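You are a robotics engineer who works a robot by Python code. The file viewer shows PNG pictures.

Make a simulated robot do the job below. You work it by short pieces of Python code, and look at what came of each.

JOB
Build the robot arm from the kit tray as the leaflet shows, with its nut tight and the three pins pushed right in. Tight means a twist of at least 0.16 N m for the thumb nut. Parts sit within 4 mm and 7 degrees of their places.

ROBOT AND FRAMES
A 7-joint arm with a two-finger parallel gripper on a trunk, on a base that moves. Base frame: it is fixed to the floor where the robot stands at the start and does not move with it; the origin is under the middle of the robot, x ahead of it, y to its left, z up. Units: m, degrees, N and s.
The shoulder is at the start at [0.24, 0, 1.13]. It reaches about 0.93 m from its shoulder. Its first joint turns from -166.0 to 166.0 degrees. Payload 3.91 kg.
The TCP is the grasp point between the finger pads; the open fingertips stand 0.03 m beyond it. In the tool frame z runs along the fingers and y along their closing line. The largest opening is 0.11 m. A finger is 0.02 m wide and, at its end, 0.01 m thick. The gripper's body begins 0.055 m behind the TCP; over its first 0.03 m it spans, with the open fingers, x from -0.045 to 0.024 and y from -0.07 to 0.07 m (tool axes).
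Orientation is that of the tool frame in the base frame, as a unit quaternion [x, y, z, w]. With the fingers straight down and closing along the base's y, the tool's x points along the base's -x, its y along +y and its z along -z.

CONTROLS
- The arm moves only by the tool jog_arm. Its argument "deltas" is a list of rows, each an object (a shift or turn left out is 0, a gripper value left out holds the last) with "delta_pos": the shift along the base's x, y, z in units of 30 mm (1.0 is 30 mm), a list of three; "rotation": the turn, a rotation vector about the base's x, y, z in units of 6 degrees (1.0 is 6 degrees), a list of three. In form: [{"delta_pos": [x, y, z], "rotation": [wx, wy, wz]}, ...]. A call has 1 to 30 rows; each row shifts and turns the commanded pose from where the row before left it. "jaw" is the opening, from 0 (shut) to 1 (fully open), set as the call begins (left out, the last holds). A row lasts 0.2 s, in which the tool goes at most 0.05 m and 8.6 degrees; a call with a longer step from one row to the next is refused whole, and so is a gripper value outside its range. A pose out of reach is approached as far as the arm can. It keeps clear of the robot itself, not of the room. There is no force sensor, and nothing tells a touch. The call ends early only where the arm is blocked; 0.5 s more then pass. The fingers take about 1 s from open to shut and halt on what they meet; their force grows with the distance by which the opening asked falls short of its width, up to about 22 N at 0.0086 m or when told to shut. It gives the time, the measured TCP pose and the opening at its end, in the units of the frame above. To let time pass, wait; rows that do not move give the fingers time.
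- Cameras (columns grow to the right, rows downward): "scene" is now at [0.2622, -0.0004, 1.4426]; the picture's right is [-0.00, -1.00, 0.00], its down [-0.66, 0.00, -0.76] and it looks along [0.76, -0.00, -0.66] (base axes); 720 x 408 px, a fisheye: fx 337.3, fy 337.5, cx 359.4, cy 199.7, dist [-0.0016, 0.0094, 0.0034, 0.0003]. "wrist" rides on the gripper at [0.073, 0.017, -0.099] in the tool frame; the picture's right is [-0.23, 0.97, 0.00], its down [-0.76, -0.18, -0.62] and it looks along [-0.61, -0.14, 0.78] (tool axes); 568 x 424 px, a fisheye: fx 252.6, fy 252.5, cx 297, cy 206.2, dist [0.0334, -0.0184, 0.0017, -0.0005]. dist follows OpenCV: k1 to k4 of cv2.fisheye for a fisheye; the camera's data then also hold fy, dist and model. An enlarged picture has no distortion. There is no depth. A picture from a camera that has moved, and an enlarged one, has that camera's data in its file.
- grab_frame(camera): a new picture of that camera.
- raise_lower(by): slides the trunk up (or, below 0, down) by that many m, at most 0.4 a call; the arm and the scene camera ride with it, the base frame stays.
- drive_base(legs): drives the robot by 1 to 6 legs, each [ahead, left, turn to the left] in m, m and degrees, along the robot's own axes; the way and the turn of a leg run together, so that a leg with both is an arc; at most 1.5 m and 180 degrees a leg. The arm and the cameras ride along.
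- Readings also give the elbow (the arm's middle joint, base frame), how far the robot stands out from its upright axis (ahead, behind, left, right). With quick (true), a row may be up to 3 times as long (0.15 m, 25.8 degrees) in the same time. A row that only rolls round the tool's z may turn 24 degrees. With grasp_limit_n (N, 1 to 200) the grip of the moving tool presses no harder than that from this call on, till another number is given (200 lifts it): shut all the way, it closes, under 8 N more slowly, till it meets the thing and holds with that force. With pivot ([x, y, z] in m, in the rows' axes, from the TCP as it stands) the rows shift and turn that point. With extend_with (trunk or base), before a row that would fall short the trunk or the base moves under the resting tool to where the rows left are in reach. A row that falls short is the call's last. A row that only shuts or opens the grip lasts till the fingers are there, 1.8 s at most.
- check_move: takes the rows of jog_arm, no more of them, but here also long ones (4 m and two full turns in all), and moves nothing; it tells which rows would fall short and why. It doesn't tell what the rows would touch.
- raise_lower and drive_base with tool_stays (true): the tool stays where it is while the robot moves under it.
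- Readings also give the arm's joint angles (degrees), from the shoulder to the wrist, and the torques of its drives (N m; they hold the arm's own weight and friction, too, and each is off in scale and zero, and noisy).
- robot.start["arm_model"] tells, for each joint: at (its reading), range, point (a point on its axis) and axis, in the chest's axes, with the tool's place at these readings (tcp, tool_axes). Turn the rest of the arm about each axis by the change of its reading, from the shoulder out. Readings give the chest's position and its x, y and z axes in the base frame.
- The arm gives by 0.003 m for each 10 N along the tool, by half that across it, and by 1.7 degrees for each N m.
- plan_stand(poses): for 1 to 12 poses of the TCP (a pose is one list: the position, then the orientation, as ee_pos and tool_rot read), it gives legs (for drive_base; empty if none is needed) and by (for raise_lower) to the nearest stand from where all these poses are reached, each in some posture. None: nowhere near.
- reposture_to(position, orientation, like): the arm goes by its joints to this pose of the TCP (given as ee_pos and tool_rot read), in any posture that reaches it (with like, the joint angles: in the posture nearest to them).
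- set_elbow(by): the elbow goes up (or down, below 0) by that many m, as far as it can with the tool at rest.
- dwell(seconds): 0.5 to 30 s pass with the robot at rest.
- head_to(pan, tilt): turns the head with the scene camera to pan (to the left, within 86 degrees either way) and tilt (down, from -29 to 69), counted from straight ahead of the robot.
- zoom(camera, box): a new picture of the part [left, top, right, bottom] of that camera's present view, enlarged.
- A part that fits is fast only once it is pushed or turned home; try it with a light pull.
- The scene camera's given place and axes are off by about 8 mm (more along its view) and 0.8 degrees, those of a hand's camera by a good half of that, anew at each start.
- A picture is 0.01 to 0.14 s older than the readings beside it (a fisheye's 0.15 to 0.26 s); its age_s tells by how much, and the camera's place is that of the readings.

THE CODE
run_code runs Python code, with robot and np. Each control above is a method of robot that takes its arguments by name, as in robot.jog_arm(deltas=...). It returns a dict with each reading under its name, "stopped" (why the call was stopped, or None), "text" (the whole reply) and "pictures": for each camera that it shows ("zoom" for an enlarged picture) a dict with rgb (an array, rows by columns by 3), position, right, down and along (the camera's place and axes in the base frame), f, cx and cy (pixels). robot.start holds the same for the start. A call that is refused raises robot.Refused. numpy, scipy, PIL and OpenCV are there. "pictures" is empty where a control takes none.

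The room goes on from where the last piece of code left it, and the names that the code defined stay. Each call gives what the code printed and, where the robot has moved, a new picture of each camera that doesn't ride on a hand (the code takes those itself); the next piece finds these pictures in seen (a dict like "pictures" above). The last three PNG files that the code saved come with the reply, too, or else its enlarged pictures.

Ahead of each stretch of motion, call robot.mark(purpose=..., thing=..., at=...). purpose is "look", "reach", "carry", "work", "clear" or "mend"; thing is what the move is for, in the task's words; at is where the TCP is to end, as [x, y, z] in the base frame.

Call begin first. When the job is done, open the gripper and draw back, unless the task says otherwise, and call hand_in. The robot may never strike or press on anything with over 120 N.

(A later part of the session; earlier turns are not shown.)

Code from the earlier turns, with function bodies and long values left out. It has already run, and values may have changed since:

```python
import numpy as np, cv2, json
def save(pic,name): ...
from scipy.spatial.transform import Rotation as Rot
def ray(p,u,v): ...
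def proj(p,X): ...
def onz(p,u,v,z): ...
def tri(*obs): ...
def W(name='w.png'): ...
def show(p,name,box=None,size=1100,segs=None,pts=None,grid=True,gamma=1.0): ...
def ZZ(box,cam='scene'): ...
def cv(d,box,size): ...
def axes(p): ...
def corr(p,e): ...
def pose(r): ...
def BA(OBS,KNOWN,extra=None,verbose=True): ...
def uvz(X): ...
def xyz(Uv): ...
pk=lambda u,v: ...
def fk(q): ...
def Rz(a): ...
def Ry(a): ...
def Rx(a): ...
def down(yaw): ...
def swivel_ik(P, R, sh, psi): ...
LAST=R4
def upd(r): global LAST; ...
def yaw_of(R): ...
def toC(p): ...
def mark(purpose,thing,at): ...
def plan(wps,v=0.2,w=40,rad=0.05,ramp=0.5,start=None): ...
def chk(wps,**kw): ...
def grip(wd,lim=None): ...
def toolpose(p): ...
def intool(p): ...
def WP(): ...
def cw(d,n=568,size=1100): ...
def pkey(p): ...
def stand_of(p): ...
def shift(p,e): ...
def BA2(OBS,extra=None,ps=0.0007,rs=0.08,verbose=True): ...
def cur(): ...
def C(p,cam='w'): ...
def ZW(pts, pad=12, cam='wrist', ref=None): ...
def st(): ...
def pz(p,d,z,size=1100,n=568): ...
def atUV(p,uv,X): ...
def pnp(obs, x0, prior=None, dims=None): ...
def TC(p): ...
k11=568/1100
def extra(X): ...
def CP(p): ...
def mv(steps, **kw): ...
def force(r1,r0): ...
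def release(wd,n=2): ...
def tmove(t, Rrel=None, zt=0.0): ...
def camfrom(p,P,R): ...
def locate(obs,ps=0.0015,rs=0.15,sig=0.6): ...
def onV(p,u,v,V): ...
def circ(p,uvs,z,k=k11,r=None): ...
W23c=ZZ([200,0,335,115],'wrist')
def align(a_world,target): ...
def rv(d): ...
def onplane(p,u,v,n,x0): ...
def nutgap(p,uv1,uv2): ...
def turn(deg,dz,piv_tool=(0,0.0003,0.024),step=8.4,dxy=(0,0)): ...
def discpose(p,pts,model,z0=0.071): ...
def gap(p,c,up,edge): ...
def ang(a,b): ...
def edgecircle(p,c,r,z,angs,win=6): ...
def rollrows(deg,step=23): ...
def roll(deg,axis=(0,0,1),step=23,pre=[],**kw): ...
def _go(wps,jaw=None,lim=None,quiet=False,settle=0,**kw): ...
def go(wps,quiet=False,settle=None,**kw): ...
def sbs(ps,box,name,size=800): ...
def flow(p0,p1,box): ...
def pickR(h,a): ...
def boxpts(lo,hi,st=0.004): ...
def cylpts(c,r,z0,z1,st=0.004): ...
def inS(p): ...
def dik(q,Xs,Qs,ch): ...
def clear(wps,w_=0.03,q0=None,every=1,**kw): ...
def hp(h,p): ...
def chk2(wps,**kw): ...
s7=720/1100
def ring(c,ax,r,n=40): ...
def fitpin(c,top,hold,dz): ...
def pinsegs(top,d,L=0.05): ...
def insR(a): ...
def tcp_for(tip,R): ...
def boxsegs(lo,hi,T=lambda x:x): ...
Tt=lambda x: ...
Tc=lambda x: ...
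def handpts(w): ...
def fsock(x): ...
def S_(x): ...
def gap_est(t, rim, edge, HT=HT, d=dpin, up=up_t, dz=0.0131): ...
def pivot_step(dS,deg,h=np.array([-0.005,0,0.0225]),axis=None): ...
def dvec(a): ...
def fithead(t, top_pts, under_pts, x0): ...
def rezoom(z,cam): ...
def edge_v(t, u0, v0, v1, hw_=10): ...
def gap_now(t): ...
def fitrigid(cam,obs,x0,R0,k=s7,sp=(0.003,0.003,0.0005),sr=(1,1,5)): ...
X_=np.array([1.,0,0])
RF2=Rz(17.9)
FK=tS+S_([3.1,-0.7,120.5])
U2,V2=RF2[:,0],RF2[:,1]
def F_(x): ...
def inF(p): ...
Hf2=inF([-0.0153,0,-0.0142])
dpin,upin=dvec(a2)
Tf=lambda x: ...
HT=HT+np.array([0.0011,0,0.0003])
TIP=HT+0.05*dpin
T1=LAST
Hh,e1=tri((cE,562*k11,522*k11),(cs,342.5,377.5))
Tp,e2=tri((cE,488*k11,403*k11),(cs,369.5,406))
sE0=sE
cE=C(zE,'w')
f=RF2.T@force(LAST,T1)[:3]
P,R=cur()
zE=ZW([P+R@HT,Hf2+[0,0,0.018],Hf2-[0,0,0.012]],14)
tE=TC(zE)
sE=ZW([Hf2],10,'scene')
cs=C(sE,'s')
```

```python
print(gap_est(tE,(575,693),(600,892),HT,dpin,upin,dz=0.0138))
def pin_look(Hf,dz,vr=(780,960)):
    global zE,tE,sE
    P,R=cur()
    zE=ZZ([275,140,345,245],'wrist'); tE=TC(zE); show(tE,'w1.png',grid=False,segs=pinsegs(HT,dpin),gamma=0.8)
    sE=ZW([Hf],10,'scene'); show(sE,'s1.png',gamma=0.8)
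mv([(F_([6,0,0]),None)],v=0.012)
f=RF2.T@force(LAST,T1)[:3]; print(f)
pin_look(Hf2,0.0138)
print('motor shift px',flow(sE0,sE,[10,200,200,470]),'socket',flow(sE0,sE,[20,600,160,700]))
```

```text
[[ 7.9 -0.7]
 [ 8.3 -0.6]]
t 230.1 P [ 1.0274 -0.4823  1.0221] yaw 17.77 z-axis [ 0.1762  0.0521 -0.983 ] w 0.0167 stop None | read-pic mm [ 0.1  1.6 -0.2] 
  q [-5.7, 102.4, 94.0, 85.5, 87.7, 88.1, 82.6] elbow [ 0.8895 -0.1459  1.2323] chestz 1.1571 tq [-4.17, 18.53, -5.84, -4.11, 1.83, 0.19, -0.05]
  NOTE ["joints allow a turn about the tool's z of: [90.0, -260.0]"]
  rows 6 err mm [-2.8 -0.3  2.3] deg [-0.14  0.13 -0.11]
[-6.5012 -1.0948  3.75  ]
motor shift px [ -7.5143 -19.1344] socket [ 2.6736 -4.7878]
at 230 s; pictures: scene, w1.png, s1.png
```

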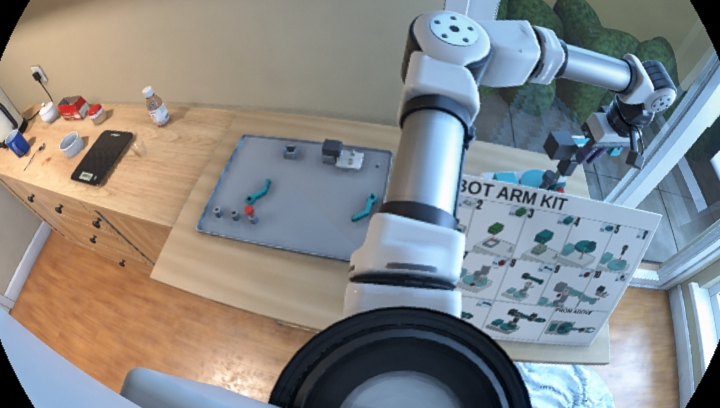

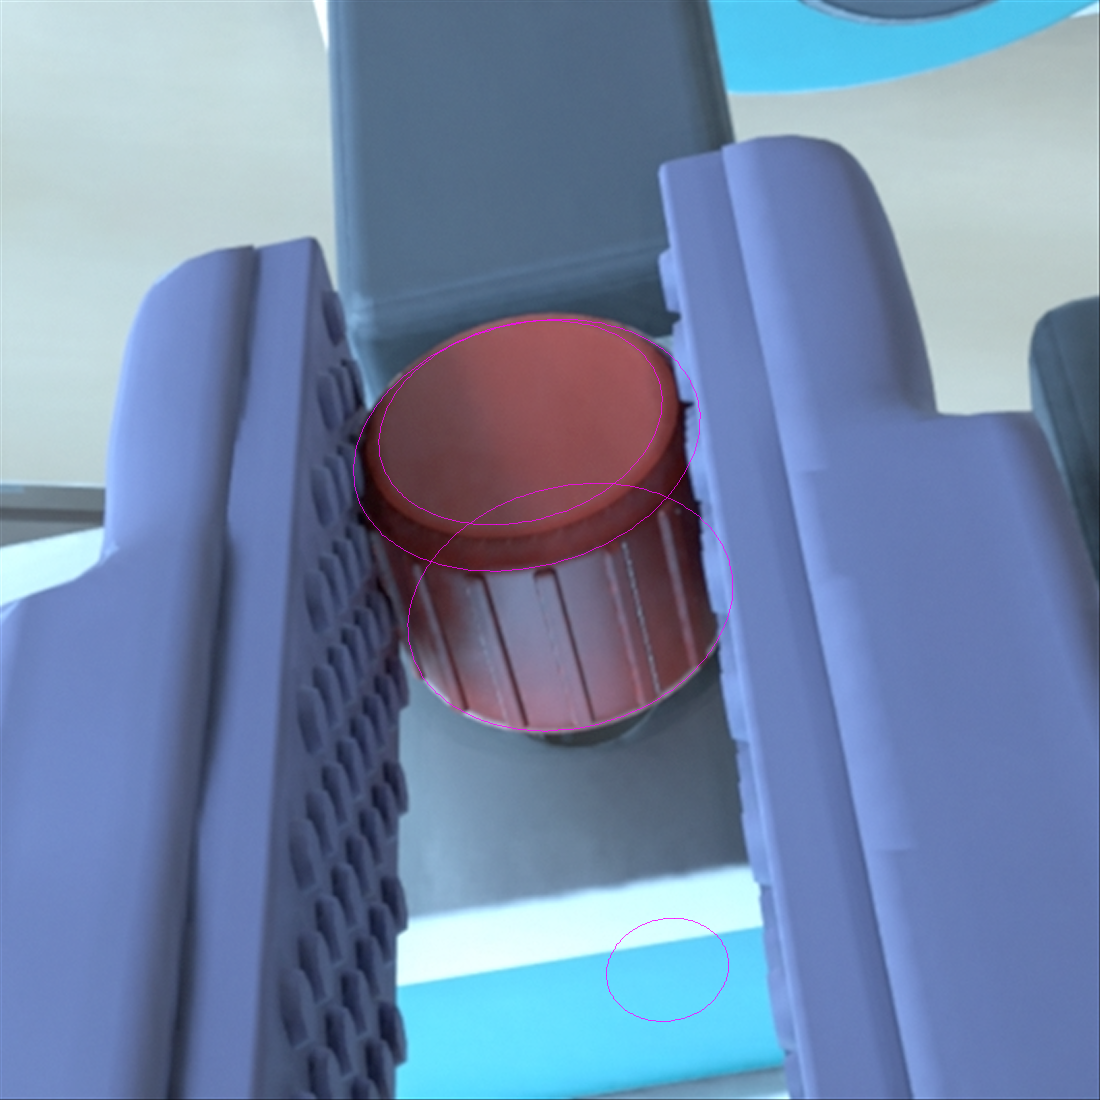

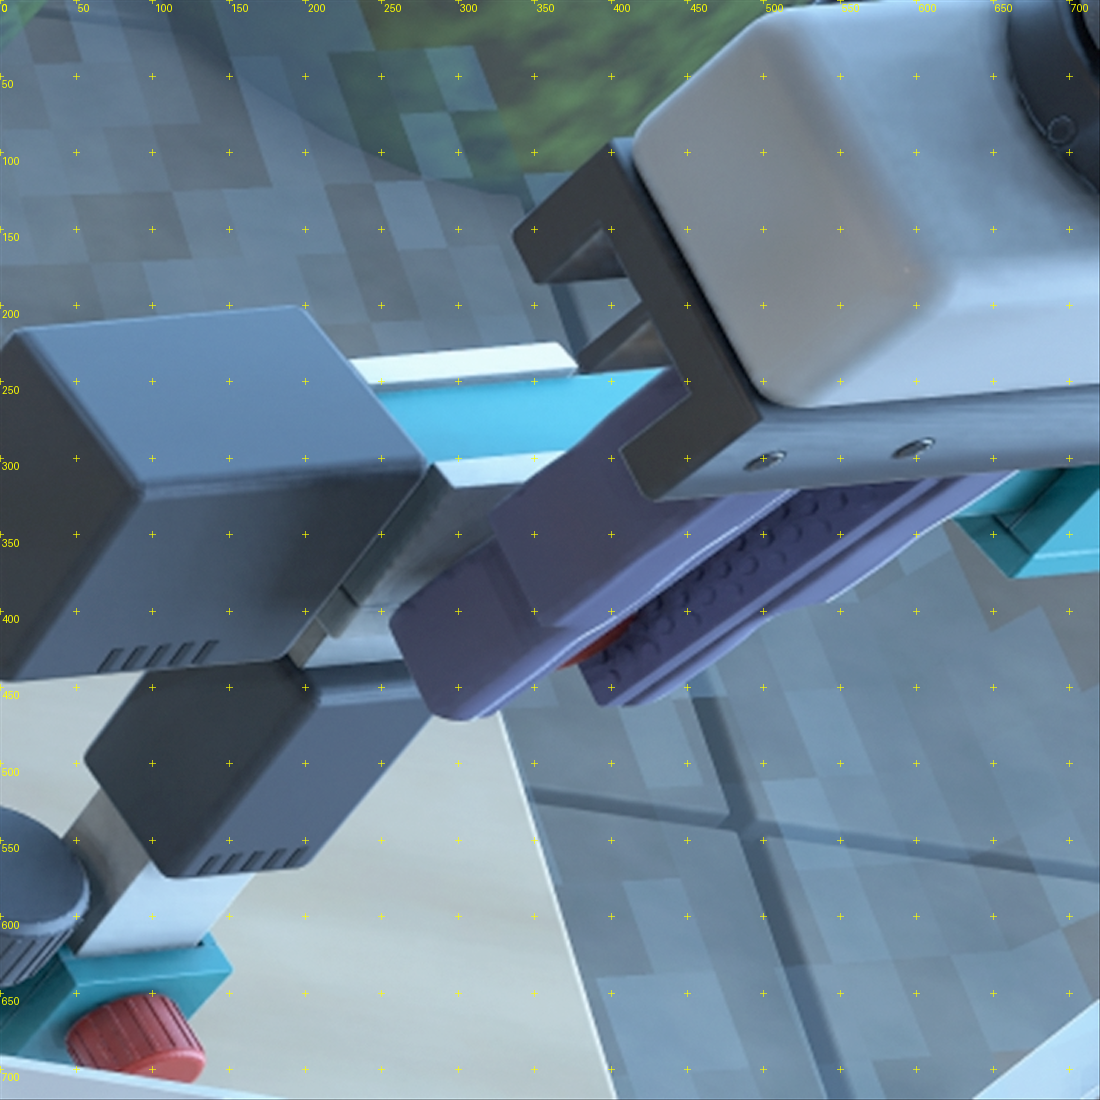

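```python
mark('clear','second pin',P+F_([-8,0,30]))
mv([(F_([-8.0,0,0]),None)],v=0.02,settle=1,quiet=True)
print(RF2.T@force(LAST,T1)[:3])
release(0.028,3); st()
pin_look(Hf2,0.0138)
print('motor shift px',flow(sE0,sE,[10,200,200,470]),'socket',flow(sE0,sE,[20,600,160,700]))
```

```text
[ 1.175  -0.5266 -0.01  ]
t 232.7 P [ 1.024  -0.4811  1.0183] yaw 17.98 z-axis [ 0.1791  0.0556 -0.9823] w 0.0279 stop None | read-pic mm [ 0.8 -0.2  1.6] 
  q [-5.8, 102.6, 94.1, 86.7, 88.0, 88.1, 81.4] elbow [ 0.8935 -0.1441  1.2316] chestz 1.1567 tq [-0.62, 18.94, -8.1, -2.11, 0.21, -0.01, -0.02]
  NOTE ["joints allow a turn about the tool's z of: [90.0, -260.0]"]
motor shift px [2.3589 1.6927] socket [ 0.257  -0.4492]
at 233 s; pictures: scene, w1.png, s1.png
```

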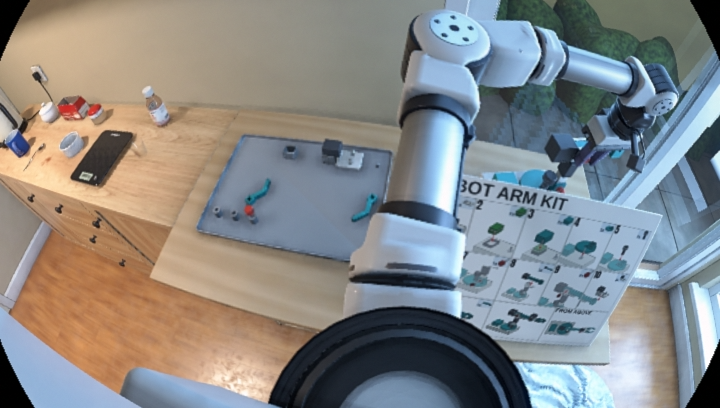

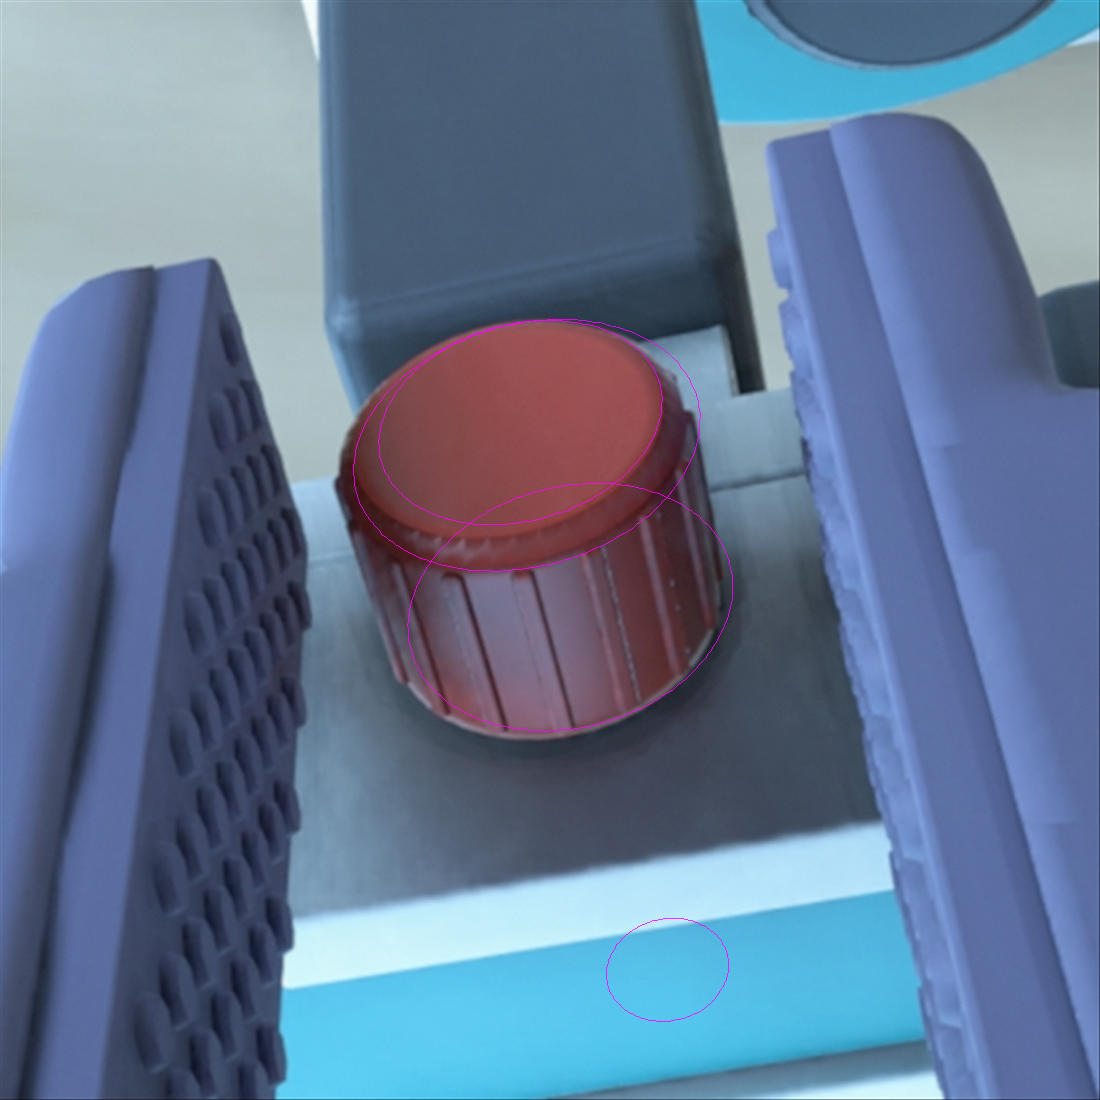

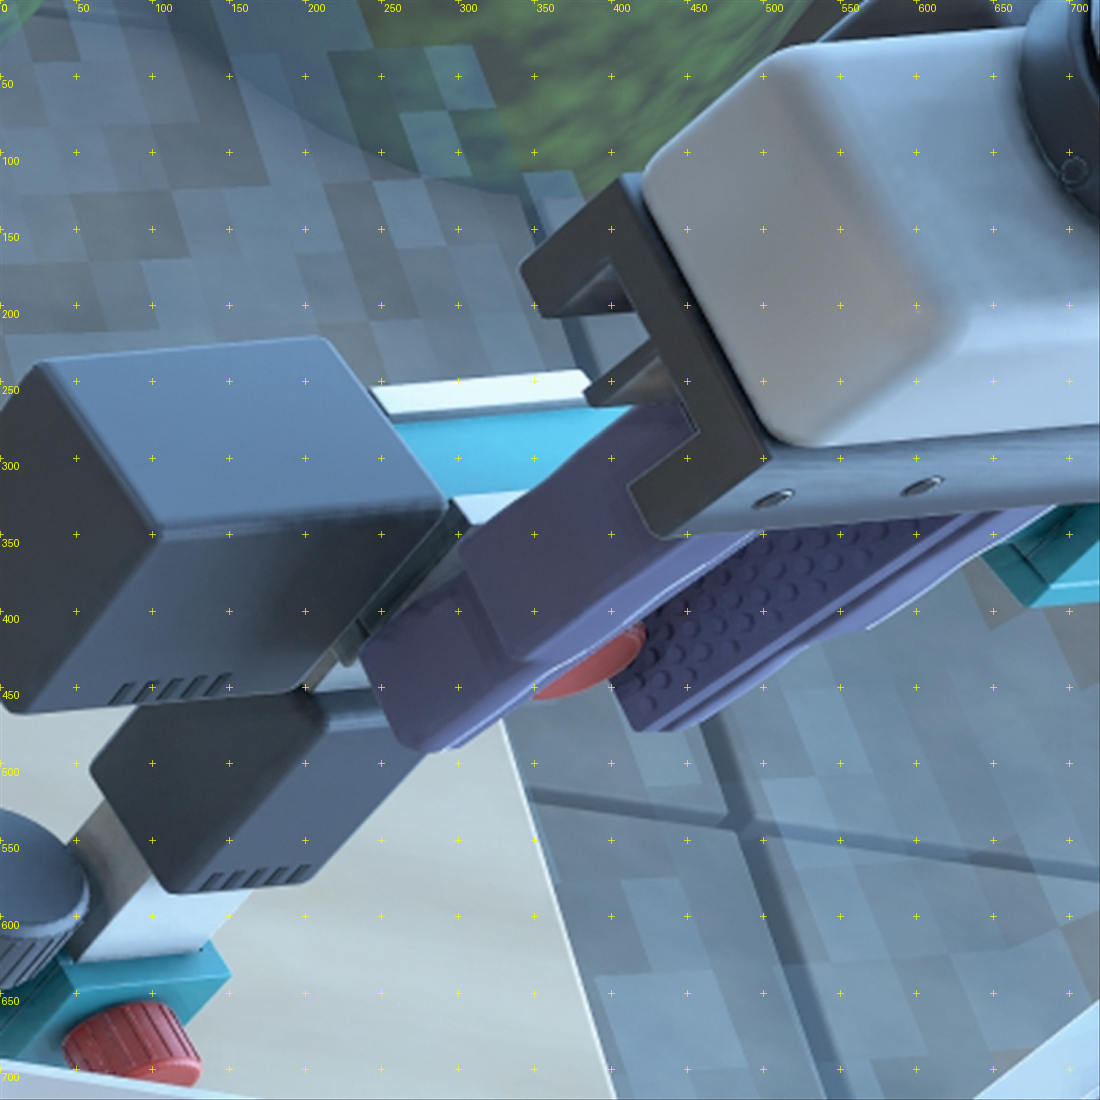

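```python
g=gap_est(tE,None,(590,871),HT,dpin,upin,dz=0.0138); print(g); g=g[0,0]
P0,R0=cur(); head=P0+R0@(HT+[-0.0002,-0.0008,0.0002])
Pq=head+F_([14+g+15.3-8,14.1,21]); Rq=down(107.9); print(Pq,RF2.T@(Pq-FK)*1e3)
HELD=None
wps=[(P0+F_([-3,0,36]),R0),(Pq+[-0.002,-0.002,0.043],down(95)),(Pq+[0,0,0.03],Rq),(Pq,Rq)]
kw=dict(v=[0.1,0.1,0.1,0.06],rad=[0.012,0.01,0.005])
qp=clear(wps,0.064,every=2,**kw); print(chk2(wps,**kw))
```

```text
[[ 6. -1.]]
[ 1.0484 -0.4593  1.0184] [-4.8817 15.7565  5.8893]
0 [ 1.024 -0.481  1.018] [ -5. 103.  94.  86.  88.  88.  81.] E [ 0.89 -0.14  1.23] er0.000 [('fing-beam', 0), ('fing-column', 6), ('body-beam', 55)]
2 [ 1.023 -0.481  1.033] [ -5. 104.  93.  86.  87.  89.  82.] E [ 0.89 -0.14  1.24] er0.000 [('fing-beam', 1), ('fing-column', 12), ('cam-leaflet', 64)]
4 [ 1.025 -0.479  1.054] [ -5. 105.  92.  84.  85.  91.  76.] E [ 0.89 -0.15  1.25] er0.000 [('fing-beam', 6), ('fing-column', 15), ('cam-leaflet', 83)]
6 [ 1.029 -0.476  1.056] [ -5. 105.  92.  82.  82.  92.  62.] E [ 0.89 -0.15  1.25] er0.000 [('fing-beam', 11), ('fing-column', 15), ('body-beam', 92)]
8 [ 1.034 -0.471  1.058] [ -5. 105.  92.  79.  80.  93.  48.] E [ 0.89 -0.15  1.25] er0.000 [('fing-beam', 14), ('fing-column', 16), ('body-beam', 93)]
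10 [ 1.04  -0.467  1.059] [ -6. 105.  92.  78.  78.  93.  34.] E [ 0.89 -0.14  1.25] er0.000 [('fing-column', 17), ('fing-beam', 17), ('body-beam', 94)]
12 [ 1.044 -0.463  1.06 ] [ -6. 105.  92.  77.  76.  92.  19.] E [ 0.89 -0.14  1.25] er0.000 [('fing-column', 17), ('fing-beam', 19), ('body-beam', 94)]
14 [ 1.048 -0.46   1.05 ] [ -7. 104.  93.  77.  75.  90.   4.] E [ 0.89 -0.14  1.24] er0.000 [('fing-beam', 9), ('fing-column', 13), ('box-beam', 84)]
16 [ 1.048 -0.459  1.027] [ -7. 103.  95.  77.  76.  88.   2.] E [ 0.89 -0.13  1.23] er0.000 [('fing-beam', 8), ('fing-column', 11), ('box-beam', 61)]
18 [ 1.048 -0.459  1.018] [ -7. 102.  95.  78.  77.  88.   2.] E [ 0.89 -0.13  1.23] er0.000 [('fing-beam', 8), ('fing-column', 11), ('box-beam', 52)]
(18, 'every row is in reach')
at 233 s; pictures: scene
```

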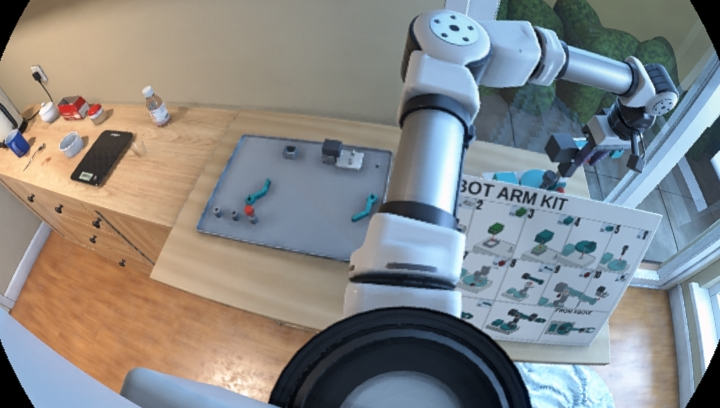

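```python
Pq=head+F_([26.0,14.1,21])
mark('reach','second pin',Pq)
Pu=P0+F_([-3,0,34])
go([(Pu,R0)],v=0.12,start=(P0,R0),quiet=True,ramp=0.3)
go([(Pq+[-0.002,-0.002,0.042],down(95)),(Pq+[0,0,0.03],Rq),(Pq,Rq)],start=(Pu,R0),v=[0.1,0.1,0.06],rad=[0.01,0.005],jaw=0.066)
Tq=LAST
zE=ZW([FK+F_([-45,0,-14]),FK+F_([30,0,-14]),FK+F_([0,25,0])],6); tE=TC(zE); show(tE,'w1.png',gamma=0.9)
sE=ZW([Hf2],10,'scene'); show(sE,'s1.png',gamma=0.8)
```

```text
t 237.7 P [ 1.0476 -0.4609  1.0188] yaw 107.72 z-axis [-0.0021  0.0044 -1.    ] w 0.0657 stop None | read-pic mm [0.2 1.6 0.1] 
  q [-7.4, 102.2, 95.9, 78.2, 76.9, 87.1, 2.3] elbow [ 0.8931 -0.1334  1.236 ] chestz 1.1645 tq [-0.51, 20.01, -7.98, -2.1, -0.02, -0.03, 0.0]
  NOTE ["joints allow a turn about the tool's z of: [170.0, -180.0]"]
  rows 16 err mm [ 0.4 -1.2  0.5] deg [ 0.25  0.12 -0.18]
at 238 s; pictures: scene, w1.png, s1.png
```

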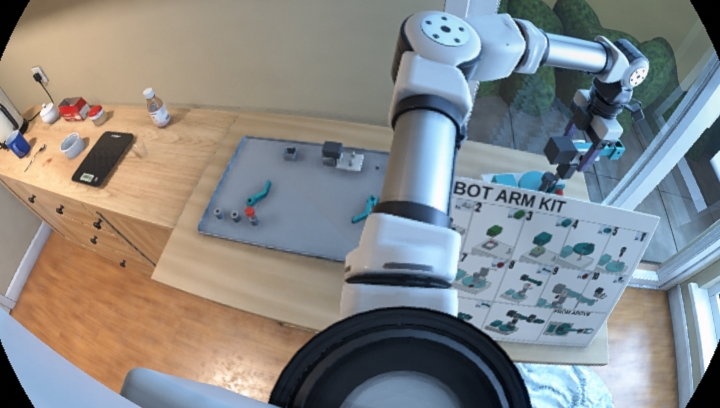

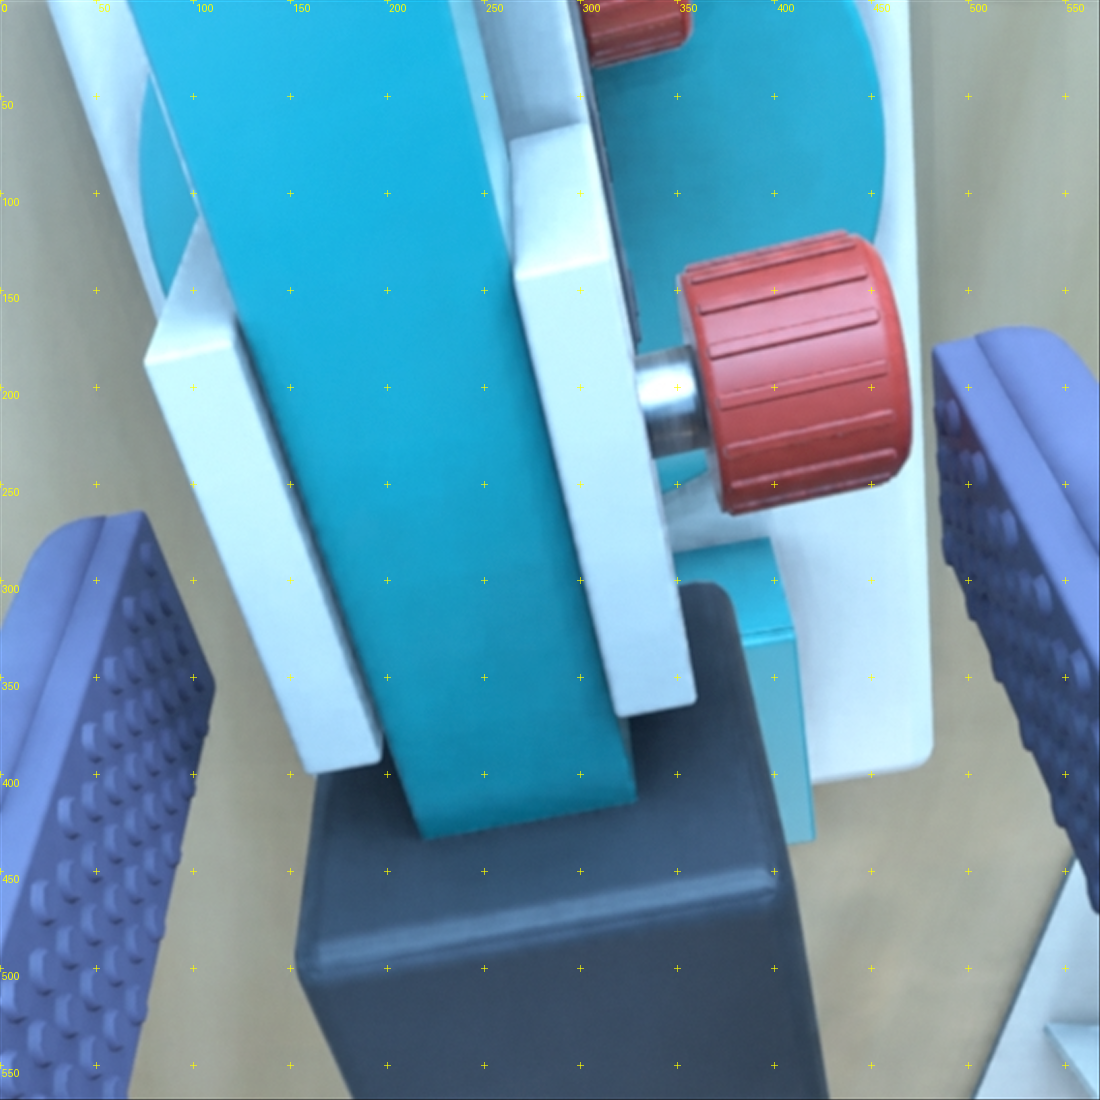

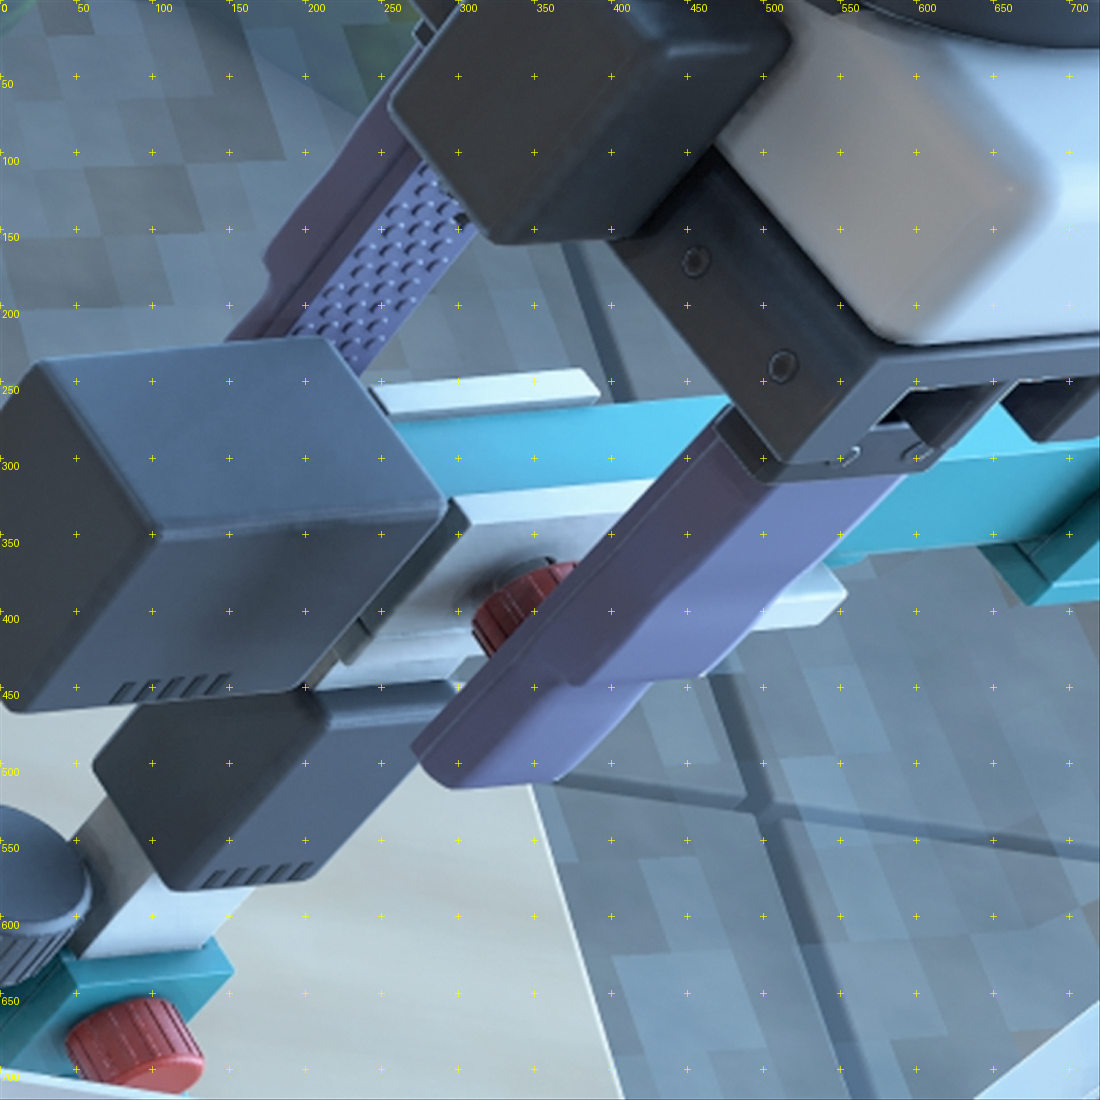

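```python
for zt in (0.004,0.006,0.008):
    q=np.array([onz(tE,u*k11,v*k11,zt) for u,v in [(144,364),(605,262),(697,704),(307,773)]]); print(zt,(q[:,:2]*1e3).round(1).tolist())
zt=0.0205
print('shank',[(onz(tE,u*k11,v*k11,zt)*1e3).round(1) for u,v in [(660,352),(680,455)]],'head',[(onz(tE,u*k11,v*k11,zt)*1e3).round(1) for u,v in [(680,275),(735,515),(848,231),(890,483)]])
```

```text
0.004 [[32.4, -19.9], [32.5, 9.6], [-1.9, 10.2], [-1.8, -19.5]]
0.006 [[31.6, -20.5], [31.7, 9.6], [-3.4, 10.2], [-3.4, -20.2]]
0.008 [[30.8, -21.2], [30.9, 9.6], [-4.9, 10.2], [-4.9, -20.8]]
shank [array([18.2, 12.1, 20.5]), array([ 9.5, 12.2, 20.5])] head [array([23.7, 14.4, 20.5]), array([ 3.3, 15.7, 20.5]), array([24.2, 26.3, 20.5]), array([ 3.4, 27.7, 20.5])]
at 238 s; pictures: none, as the robot has not moved
```

```python
P,R=cur()
mark('work','second pin pushed right in',P+R@np.array([-0.001,0.0023,0]))
mv([(R@np.array([-0.001,0.0023,0]),[0,0,0.7])],v=0.02,quiet=True,settle=1)
grip(0.0,lim=200); robot.dwell(seconds=0.5)
zE=ZW([FK+F_([-45,0,-14]),FK+F_([30,0,-14]),FK+F_([0,25,0])],6); tE=TC(zE); show(tE,'w1.png',gamma=0.9)
sE=ZW([Hf2],10,'scene'); show(sE,'s1.png',gamma=0.8); print(force(LAST,Tq))
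```

```text
t 243.6 P [ 1.0447 -0.4607  1.0205] yaw 108.19 z-axis [-0.0012  0.0039 -1.    ] w 0.0441 stop None | read-pic mm [ 0.8 -0.5 -0.1] 
  q [-7.6, 102.3, 95.8, 78.8, 76.8, 87.0, 1.4] elbow [ 0.8931 -0.129   1.2354] chestz 1.1645 tq [-0.34, 19.39, -8.12, -1.98, -0.02, -0.1, -0.03]
  NOTE ["joints allow a turn about the tool's z of: [170.0, -180.0]"]
[ 0.12  0.38  0.63 -0.    0.03 -0.03]
at 246 s; pictures: scene, w1.png, s1.png
```

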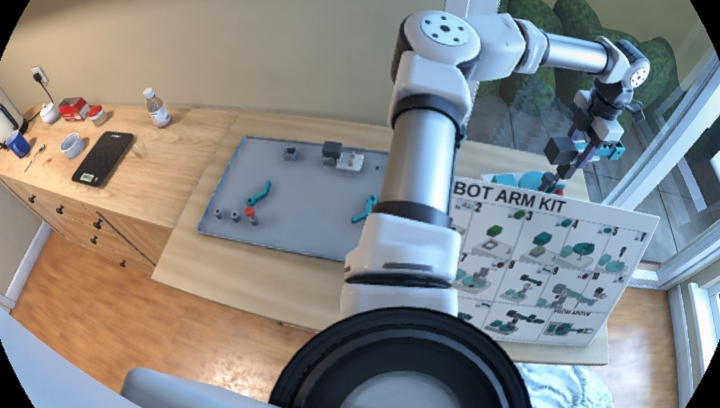

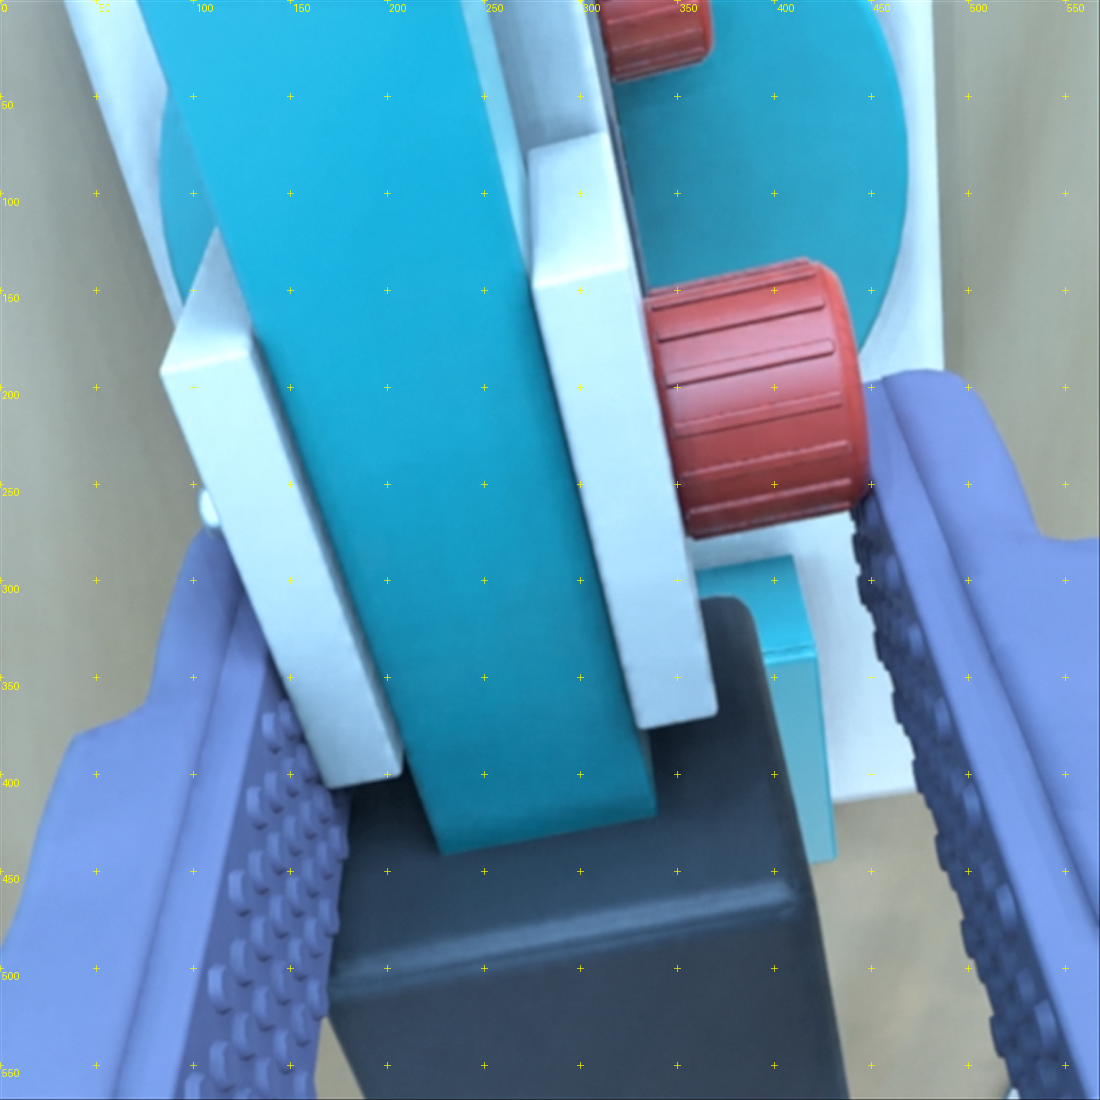

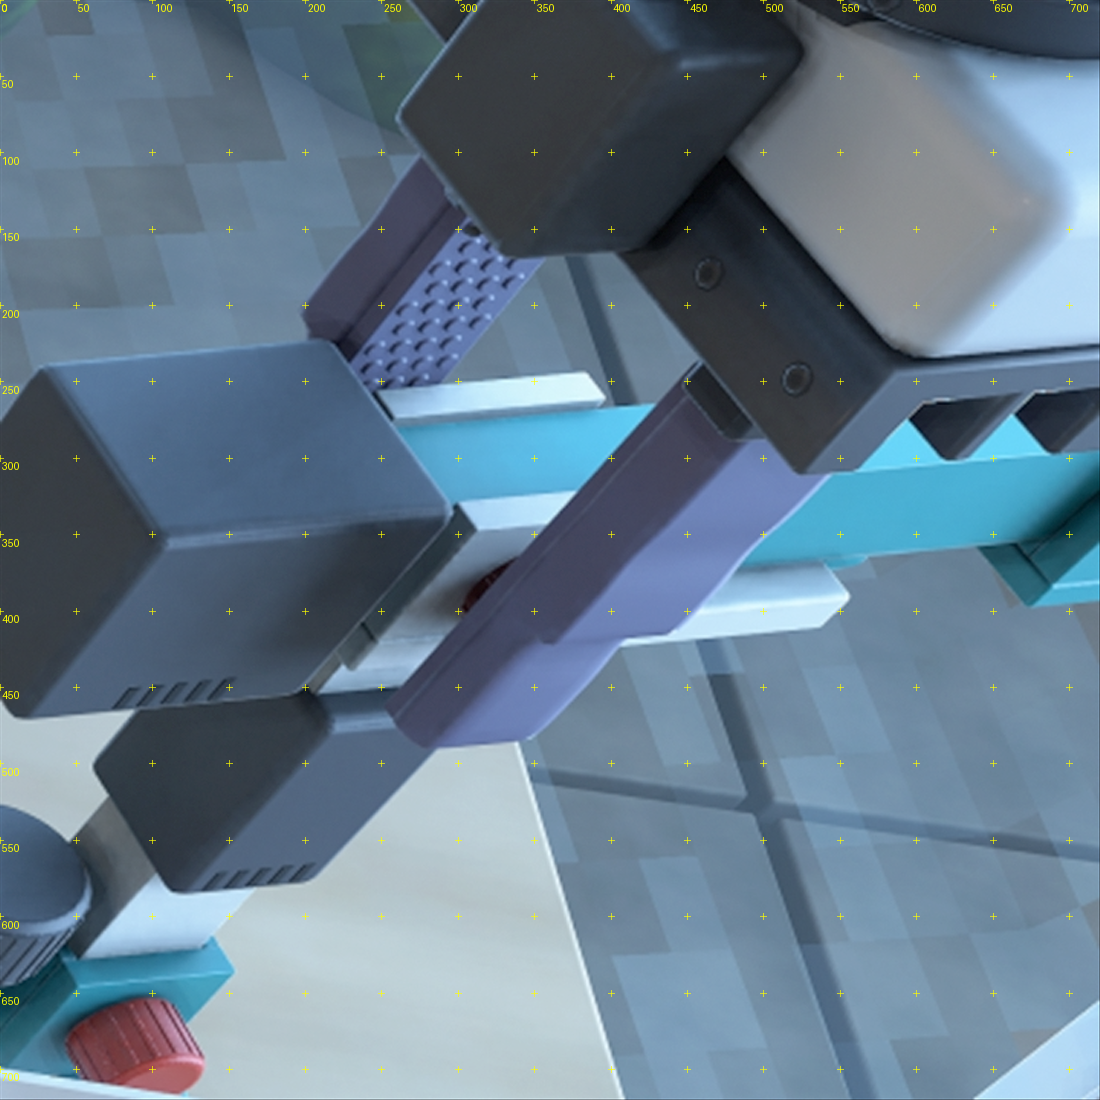

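```python
zL=ZZ([480,245,620,345],'scene'); show(zL,'s1.png',grid=False,gamma=0.8)
sW=ZW([[1.053,0.09,0.87],[1.053,-0.02,0.82]],6,'scene'); show(sW,'s2.png',gamma=0.8)
show(W23c,'w1.png',gamma=0.8)
```

```text
at 249 s; pictures: s1.png, s2.png, w1.png
```

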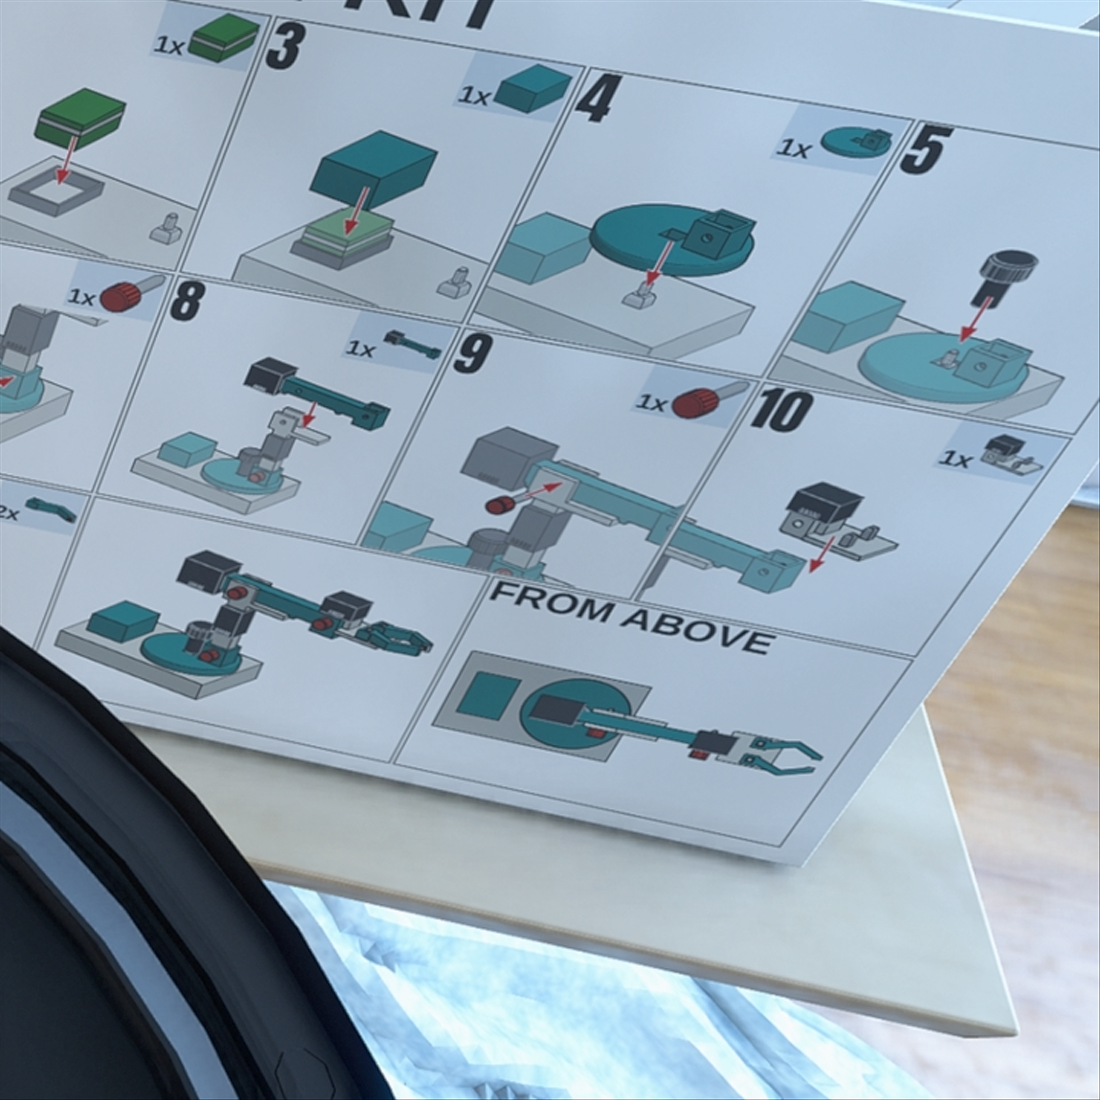

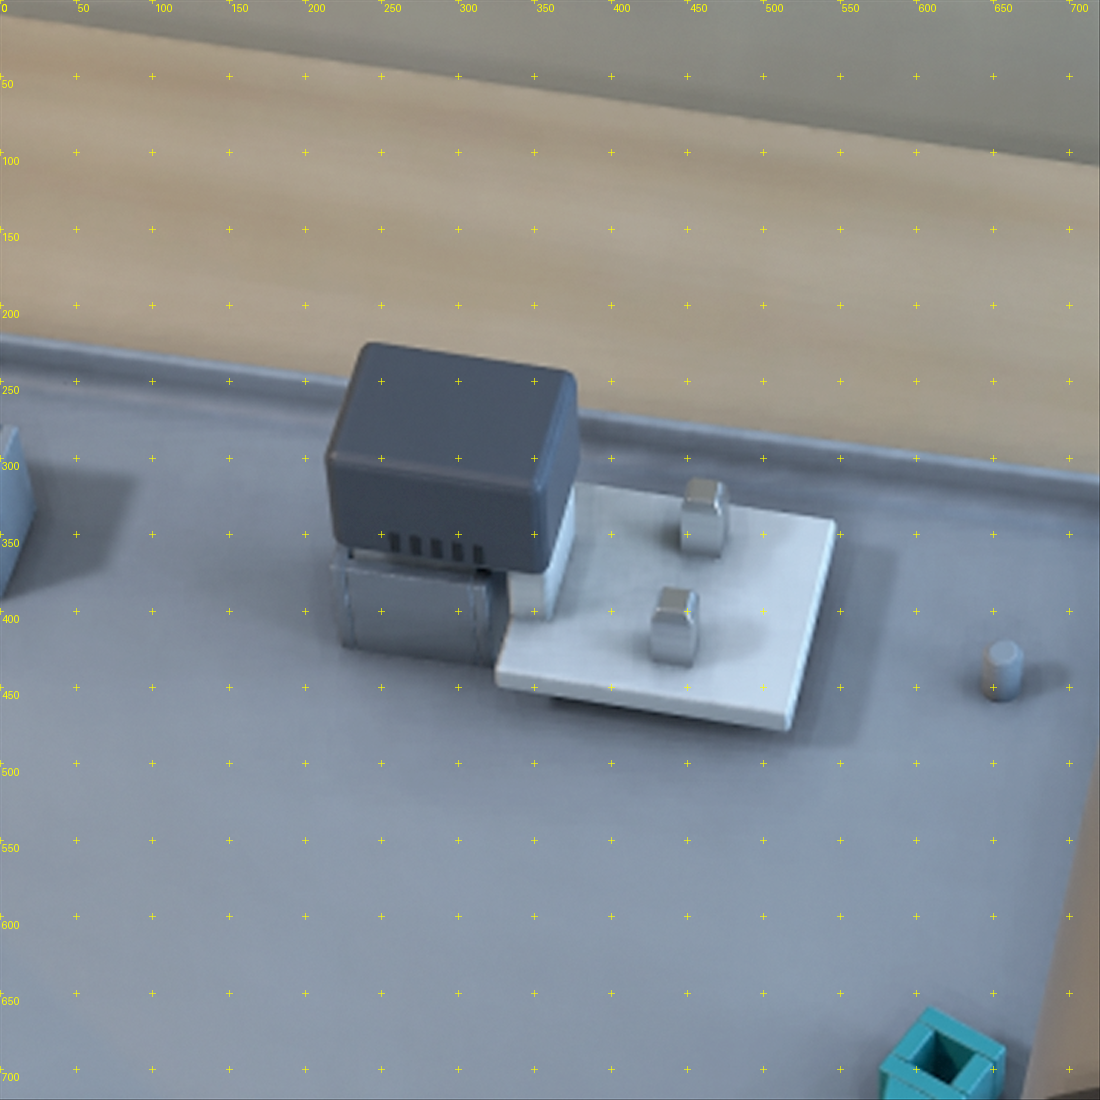

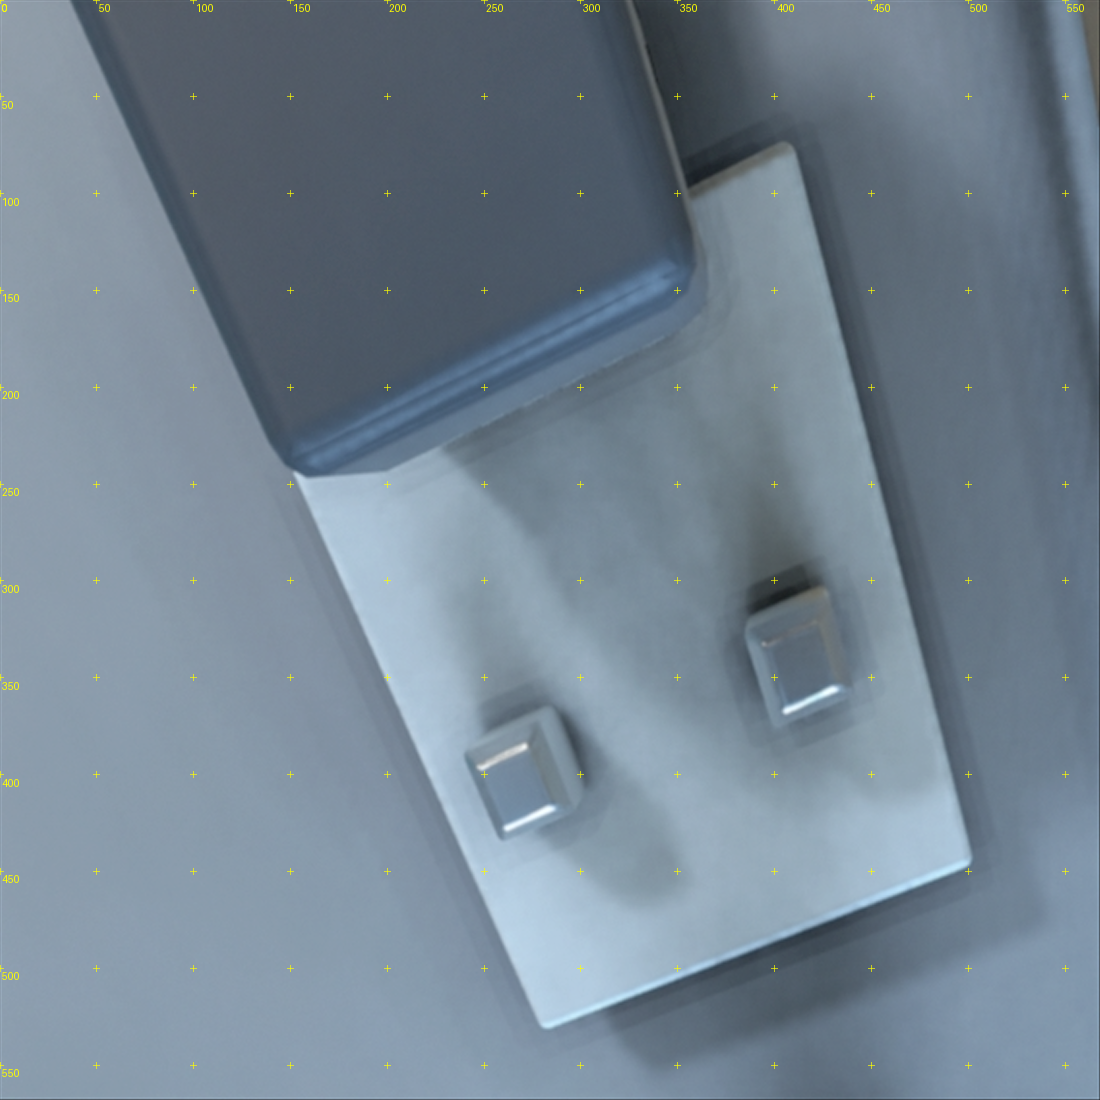

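```python
cs=C(sW,'s'); cw_=C(W23c,'w')
for nm,w_,s_ in [('plate RR',(972,860),(835,521)),('plate FR',(543,1027),(792,713)),('peg F',(518,786),(677,596)),('peg R',(803,668),(706,486)),('motor FR',(292,468),(540,487)),('motor RR',(690,268),(577,372))]:
    print(nm,*tri((cw_,w_[0]*k11,w_[1]*k11),(cs,s_[0]*s7,s_[1]*s7)))
for z in (0.872,0.876): print(z,[onz(cs,u*s7,v*s7,z).round(4) for u,v in [(364,341),(577,372),(540,487),(326,454)]])
for nm,uv,u0 in [('motor FL top',(326,454),1.038),('motor FL bot',(336,548),1.038),('motor FR bot',(550,575),1.038),('holder FL top',(333,565),1.039),('holder FR top',(488,584),1.039),('holder FL bot',(342,645),1.039),('plate FL',(497,668),1.031)]:
    print(nm,onplane(cs,uv[0]*s7,uv[1]*s7,X_,np.array([u0,0,0])))
SK=FK+F_([0,-115.4,2.5]); print('socket top',SK)
SHn=uvz(LAST['chest position'])+np.array([0.1,0,0])
def tiltV(yaw,t,base): return Rot.from_rotvec(Rz(base)[:,0]*np.radians(-t)).as_matrix()@down(yaw)
for t in (0,15,25):
    R=tiltV(288.2,t,18.2); G=SK+[0,0,0.045]; P=G-R[:,2]*0.022
    for psi in (20,40,60): print(t,psi,R[:,2].round(2),swivel_ik(P,R,SHn,psi))
```

```text
plate RR [ 1.0798 -0.0123  0.8362] [0.0016, 0.0016]
plate FR [ 1.0309 -0.0139  0.8362] [0.0018, 0.0018]
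peg F [1.0411 0.0097 0.853 ] [0.0014, 0.0014]
peg R [1.0685 0.0104 0.8537] [0.0013, 0.0013]
motor FR [1.0396 0.0339 0.8796] [0.0011, 0.0011]
motor RR [1.0687 0.0345 0.8798] [0.0014, 0.0014]
0.872 [array([1.0758, 0.077 , 0.872 ]), array([1.0761, 0.0352, 0.872 ]), array([1.0464, 0.035 , 0.872 ]), array([1.0463, 0.0761, 0.872 ])]
0.876 [array([1.0721, 0.0755, 0.876 ]), array([1.0724, 0.0341, 0.876 ]), array([1.0428, 0.0338, 0.876 ]), array([1.0428, 0.0747, 0.876 ])]
motor FL top [1.038  0.0727 0.8815]
motor FL bot [1.038  0.0736 0.8556]
motor FR bot [1.038  0.0318 0.8575]
holder FL top [1.039  0.0751 0.8493]
holder FR top [1.039  0.0445 0.8509]
holder FL bot [1.039  0.0757 0.8258]
plate FL [1.031  0.0418 0.8364]
socket top [ 1.0933 -0.5826  1.015 ]
0 20 [ 0.  0. -1.] (array([  27.,  104.,  108.,   23.,   69.,   96., -158.]), array([ 0.8359, -0.3335,  1.2385]))
0 40 [ 0.  0. -1.] (array([  29.,  107.,  128.,   23.,   49.,   92., -156.]), array([ 0.8303, -0.3374,  1.2497]))
0 60 [ 0.  0. -1.] (array([  32.,  110.,  148.,   23.,   30.,   90., -152.]), array([ 0.8229, -0.3444,  1.258 ]))
15 20 [ 0.08 -0.25 -0.97] (array([   8.,  108.,  103.,   55.,   65.,   75., -169.]), array([ 0.874 , -0.2265,  1.2676]))
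15 40 [ 0.08 -0.25 -0.97] (array([  12.,  116.,  122.,   55.,   46.,   67., -164.]), array([ 0.8547, -0.2416,  1.3078]))
15 60 [ 0.08 -0.25 -0.97] (array([  19.,  123.,  144.,   55.,   24.,   62., -155.]), array([ 0.8295, -0.268 ,  1.3376]))
25 20 [ 0.13 -0.4  -0.91] (array([   0.,  109.,  102.,   67.,   65.,   62., -172.]), array([ 0.8809, -0.1795,  1.2723]))
25 40 [ 0.13 -0.4  -0.91] (array([   5.,  119.,  120.,   67.,   44.,   53., -165.]), array([ 0.8579, -0.1995,  1.3226]))
25 60 [ 0.13 -0.4  -0.91] (array([  13.,  127.,  142.,   67.,   20.,   47., -152.]), array([ 0.828 , -0.2338,  1.3599]))
at 249 s; pictures: none, as the robot has not moved
```

```python
HELD=None
mark('clear','second pin',[1.045,-0.46,1.07])
release(0.056,2); print(LAST['width'])
Rw=tiltV(270.5,15,0.5); Gw=np.array([1.0548,0.054,0.8675]); Pw=Gw-Rw[:,2]*0.022; Ppre=Pw+[0,0,0.042]
P0,R0=cur()
wps=[(P0+[0,0,0.058],R0),([1.03,-0.2,1.075],down(185)),([1.05,0.05,1.0],tiltV(255,11,0.5)),(Ppre,Rw)]
kw=dict(v=[0.12,0.25,0.25,0.15],rad=[0.015,0.1,0.06])
r=chk2(wps,**kw); print(r)
mark('reach','wrist unit',Pw)
if 'every row' in r[1]:
    go(wps,**kw)
    zA=ZW([[1.03,-0.015,0.835],[1.08,-0.015,0.835],[1.03,0.08,0.878],[1.08,0.08,0.83]],8); show(zA,'w1.png',gamma=0.8)
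    sA=ZW([[1.053,0.09,0.87],[1.053,-0.02,0.82]],6,'scene'); show(sA,'s1.png',gamma=0.8)
    sB=ZW([FK+F_([0,0,20]),FK+F_([0,-135,-30])],2,'scene'); show(sB,'s2.png',gamma=0.9)
```

```text
0.056
(25, 'every row is in reach')
t 255.2 P [1.0537 0.0586 0.9289] yaw 270.44 z-axis [ 0.0011 -0.2623 -0.965 ] w 0.056 stop None | read-pic mm [ 0.7  0.4 -1.5] 
  q [-67.9, 96.8, 103.5, 85.3, 66.7, 73.5, -102.5] elbow [0.707  0.1779 1.2018] chestz 1.1659 tq [-0.79, 19.05, -8.43, -1.34, -0.25, -0.07, -0.01]
  NOTE ["joints allow a turn about the tool's z of: [270.0, -90.0]"]
  rows 25 err mm [-1.1 -1.1 -1.9] deg [-0.21  0.05 -0.06]
at 255 s; pictures: scene, w1.png, s1.png, s2.png
```

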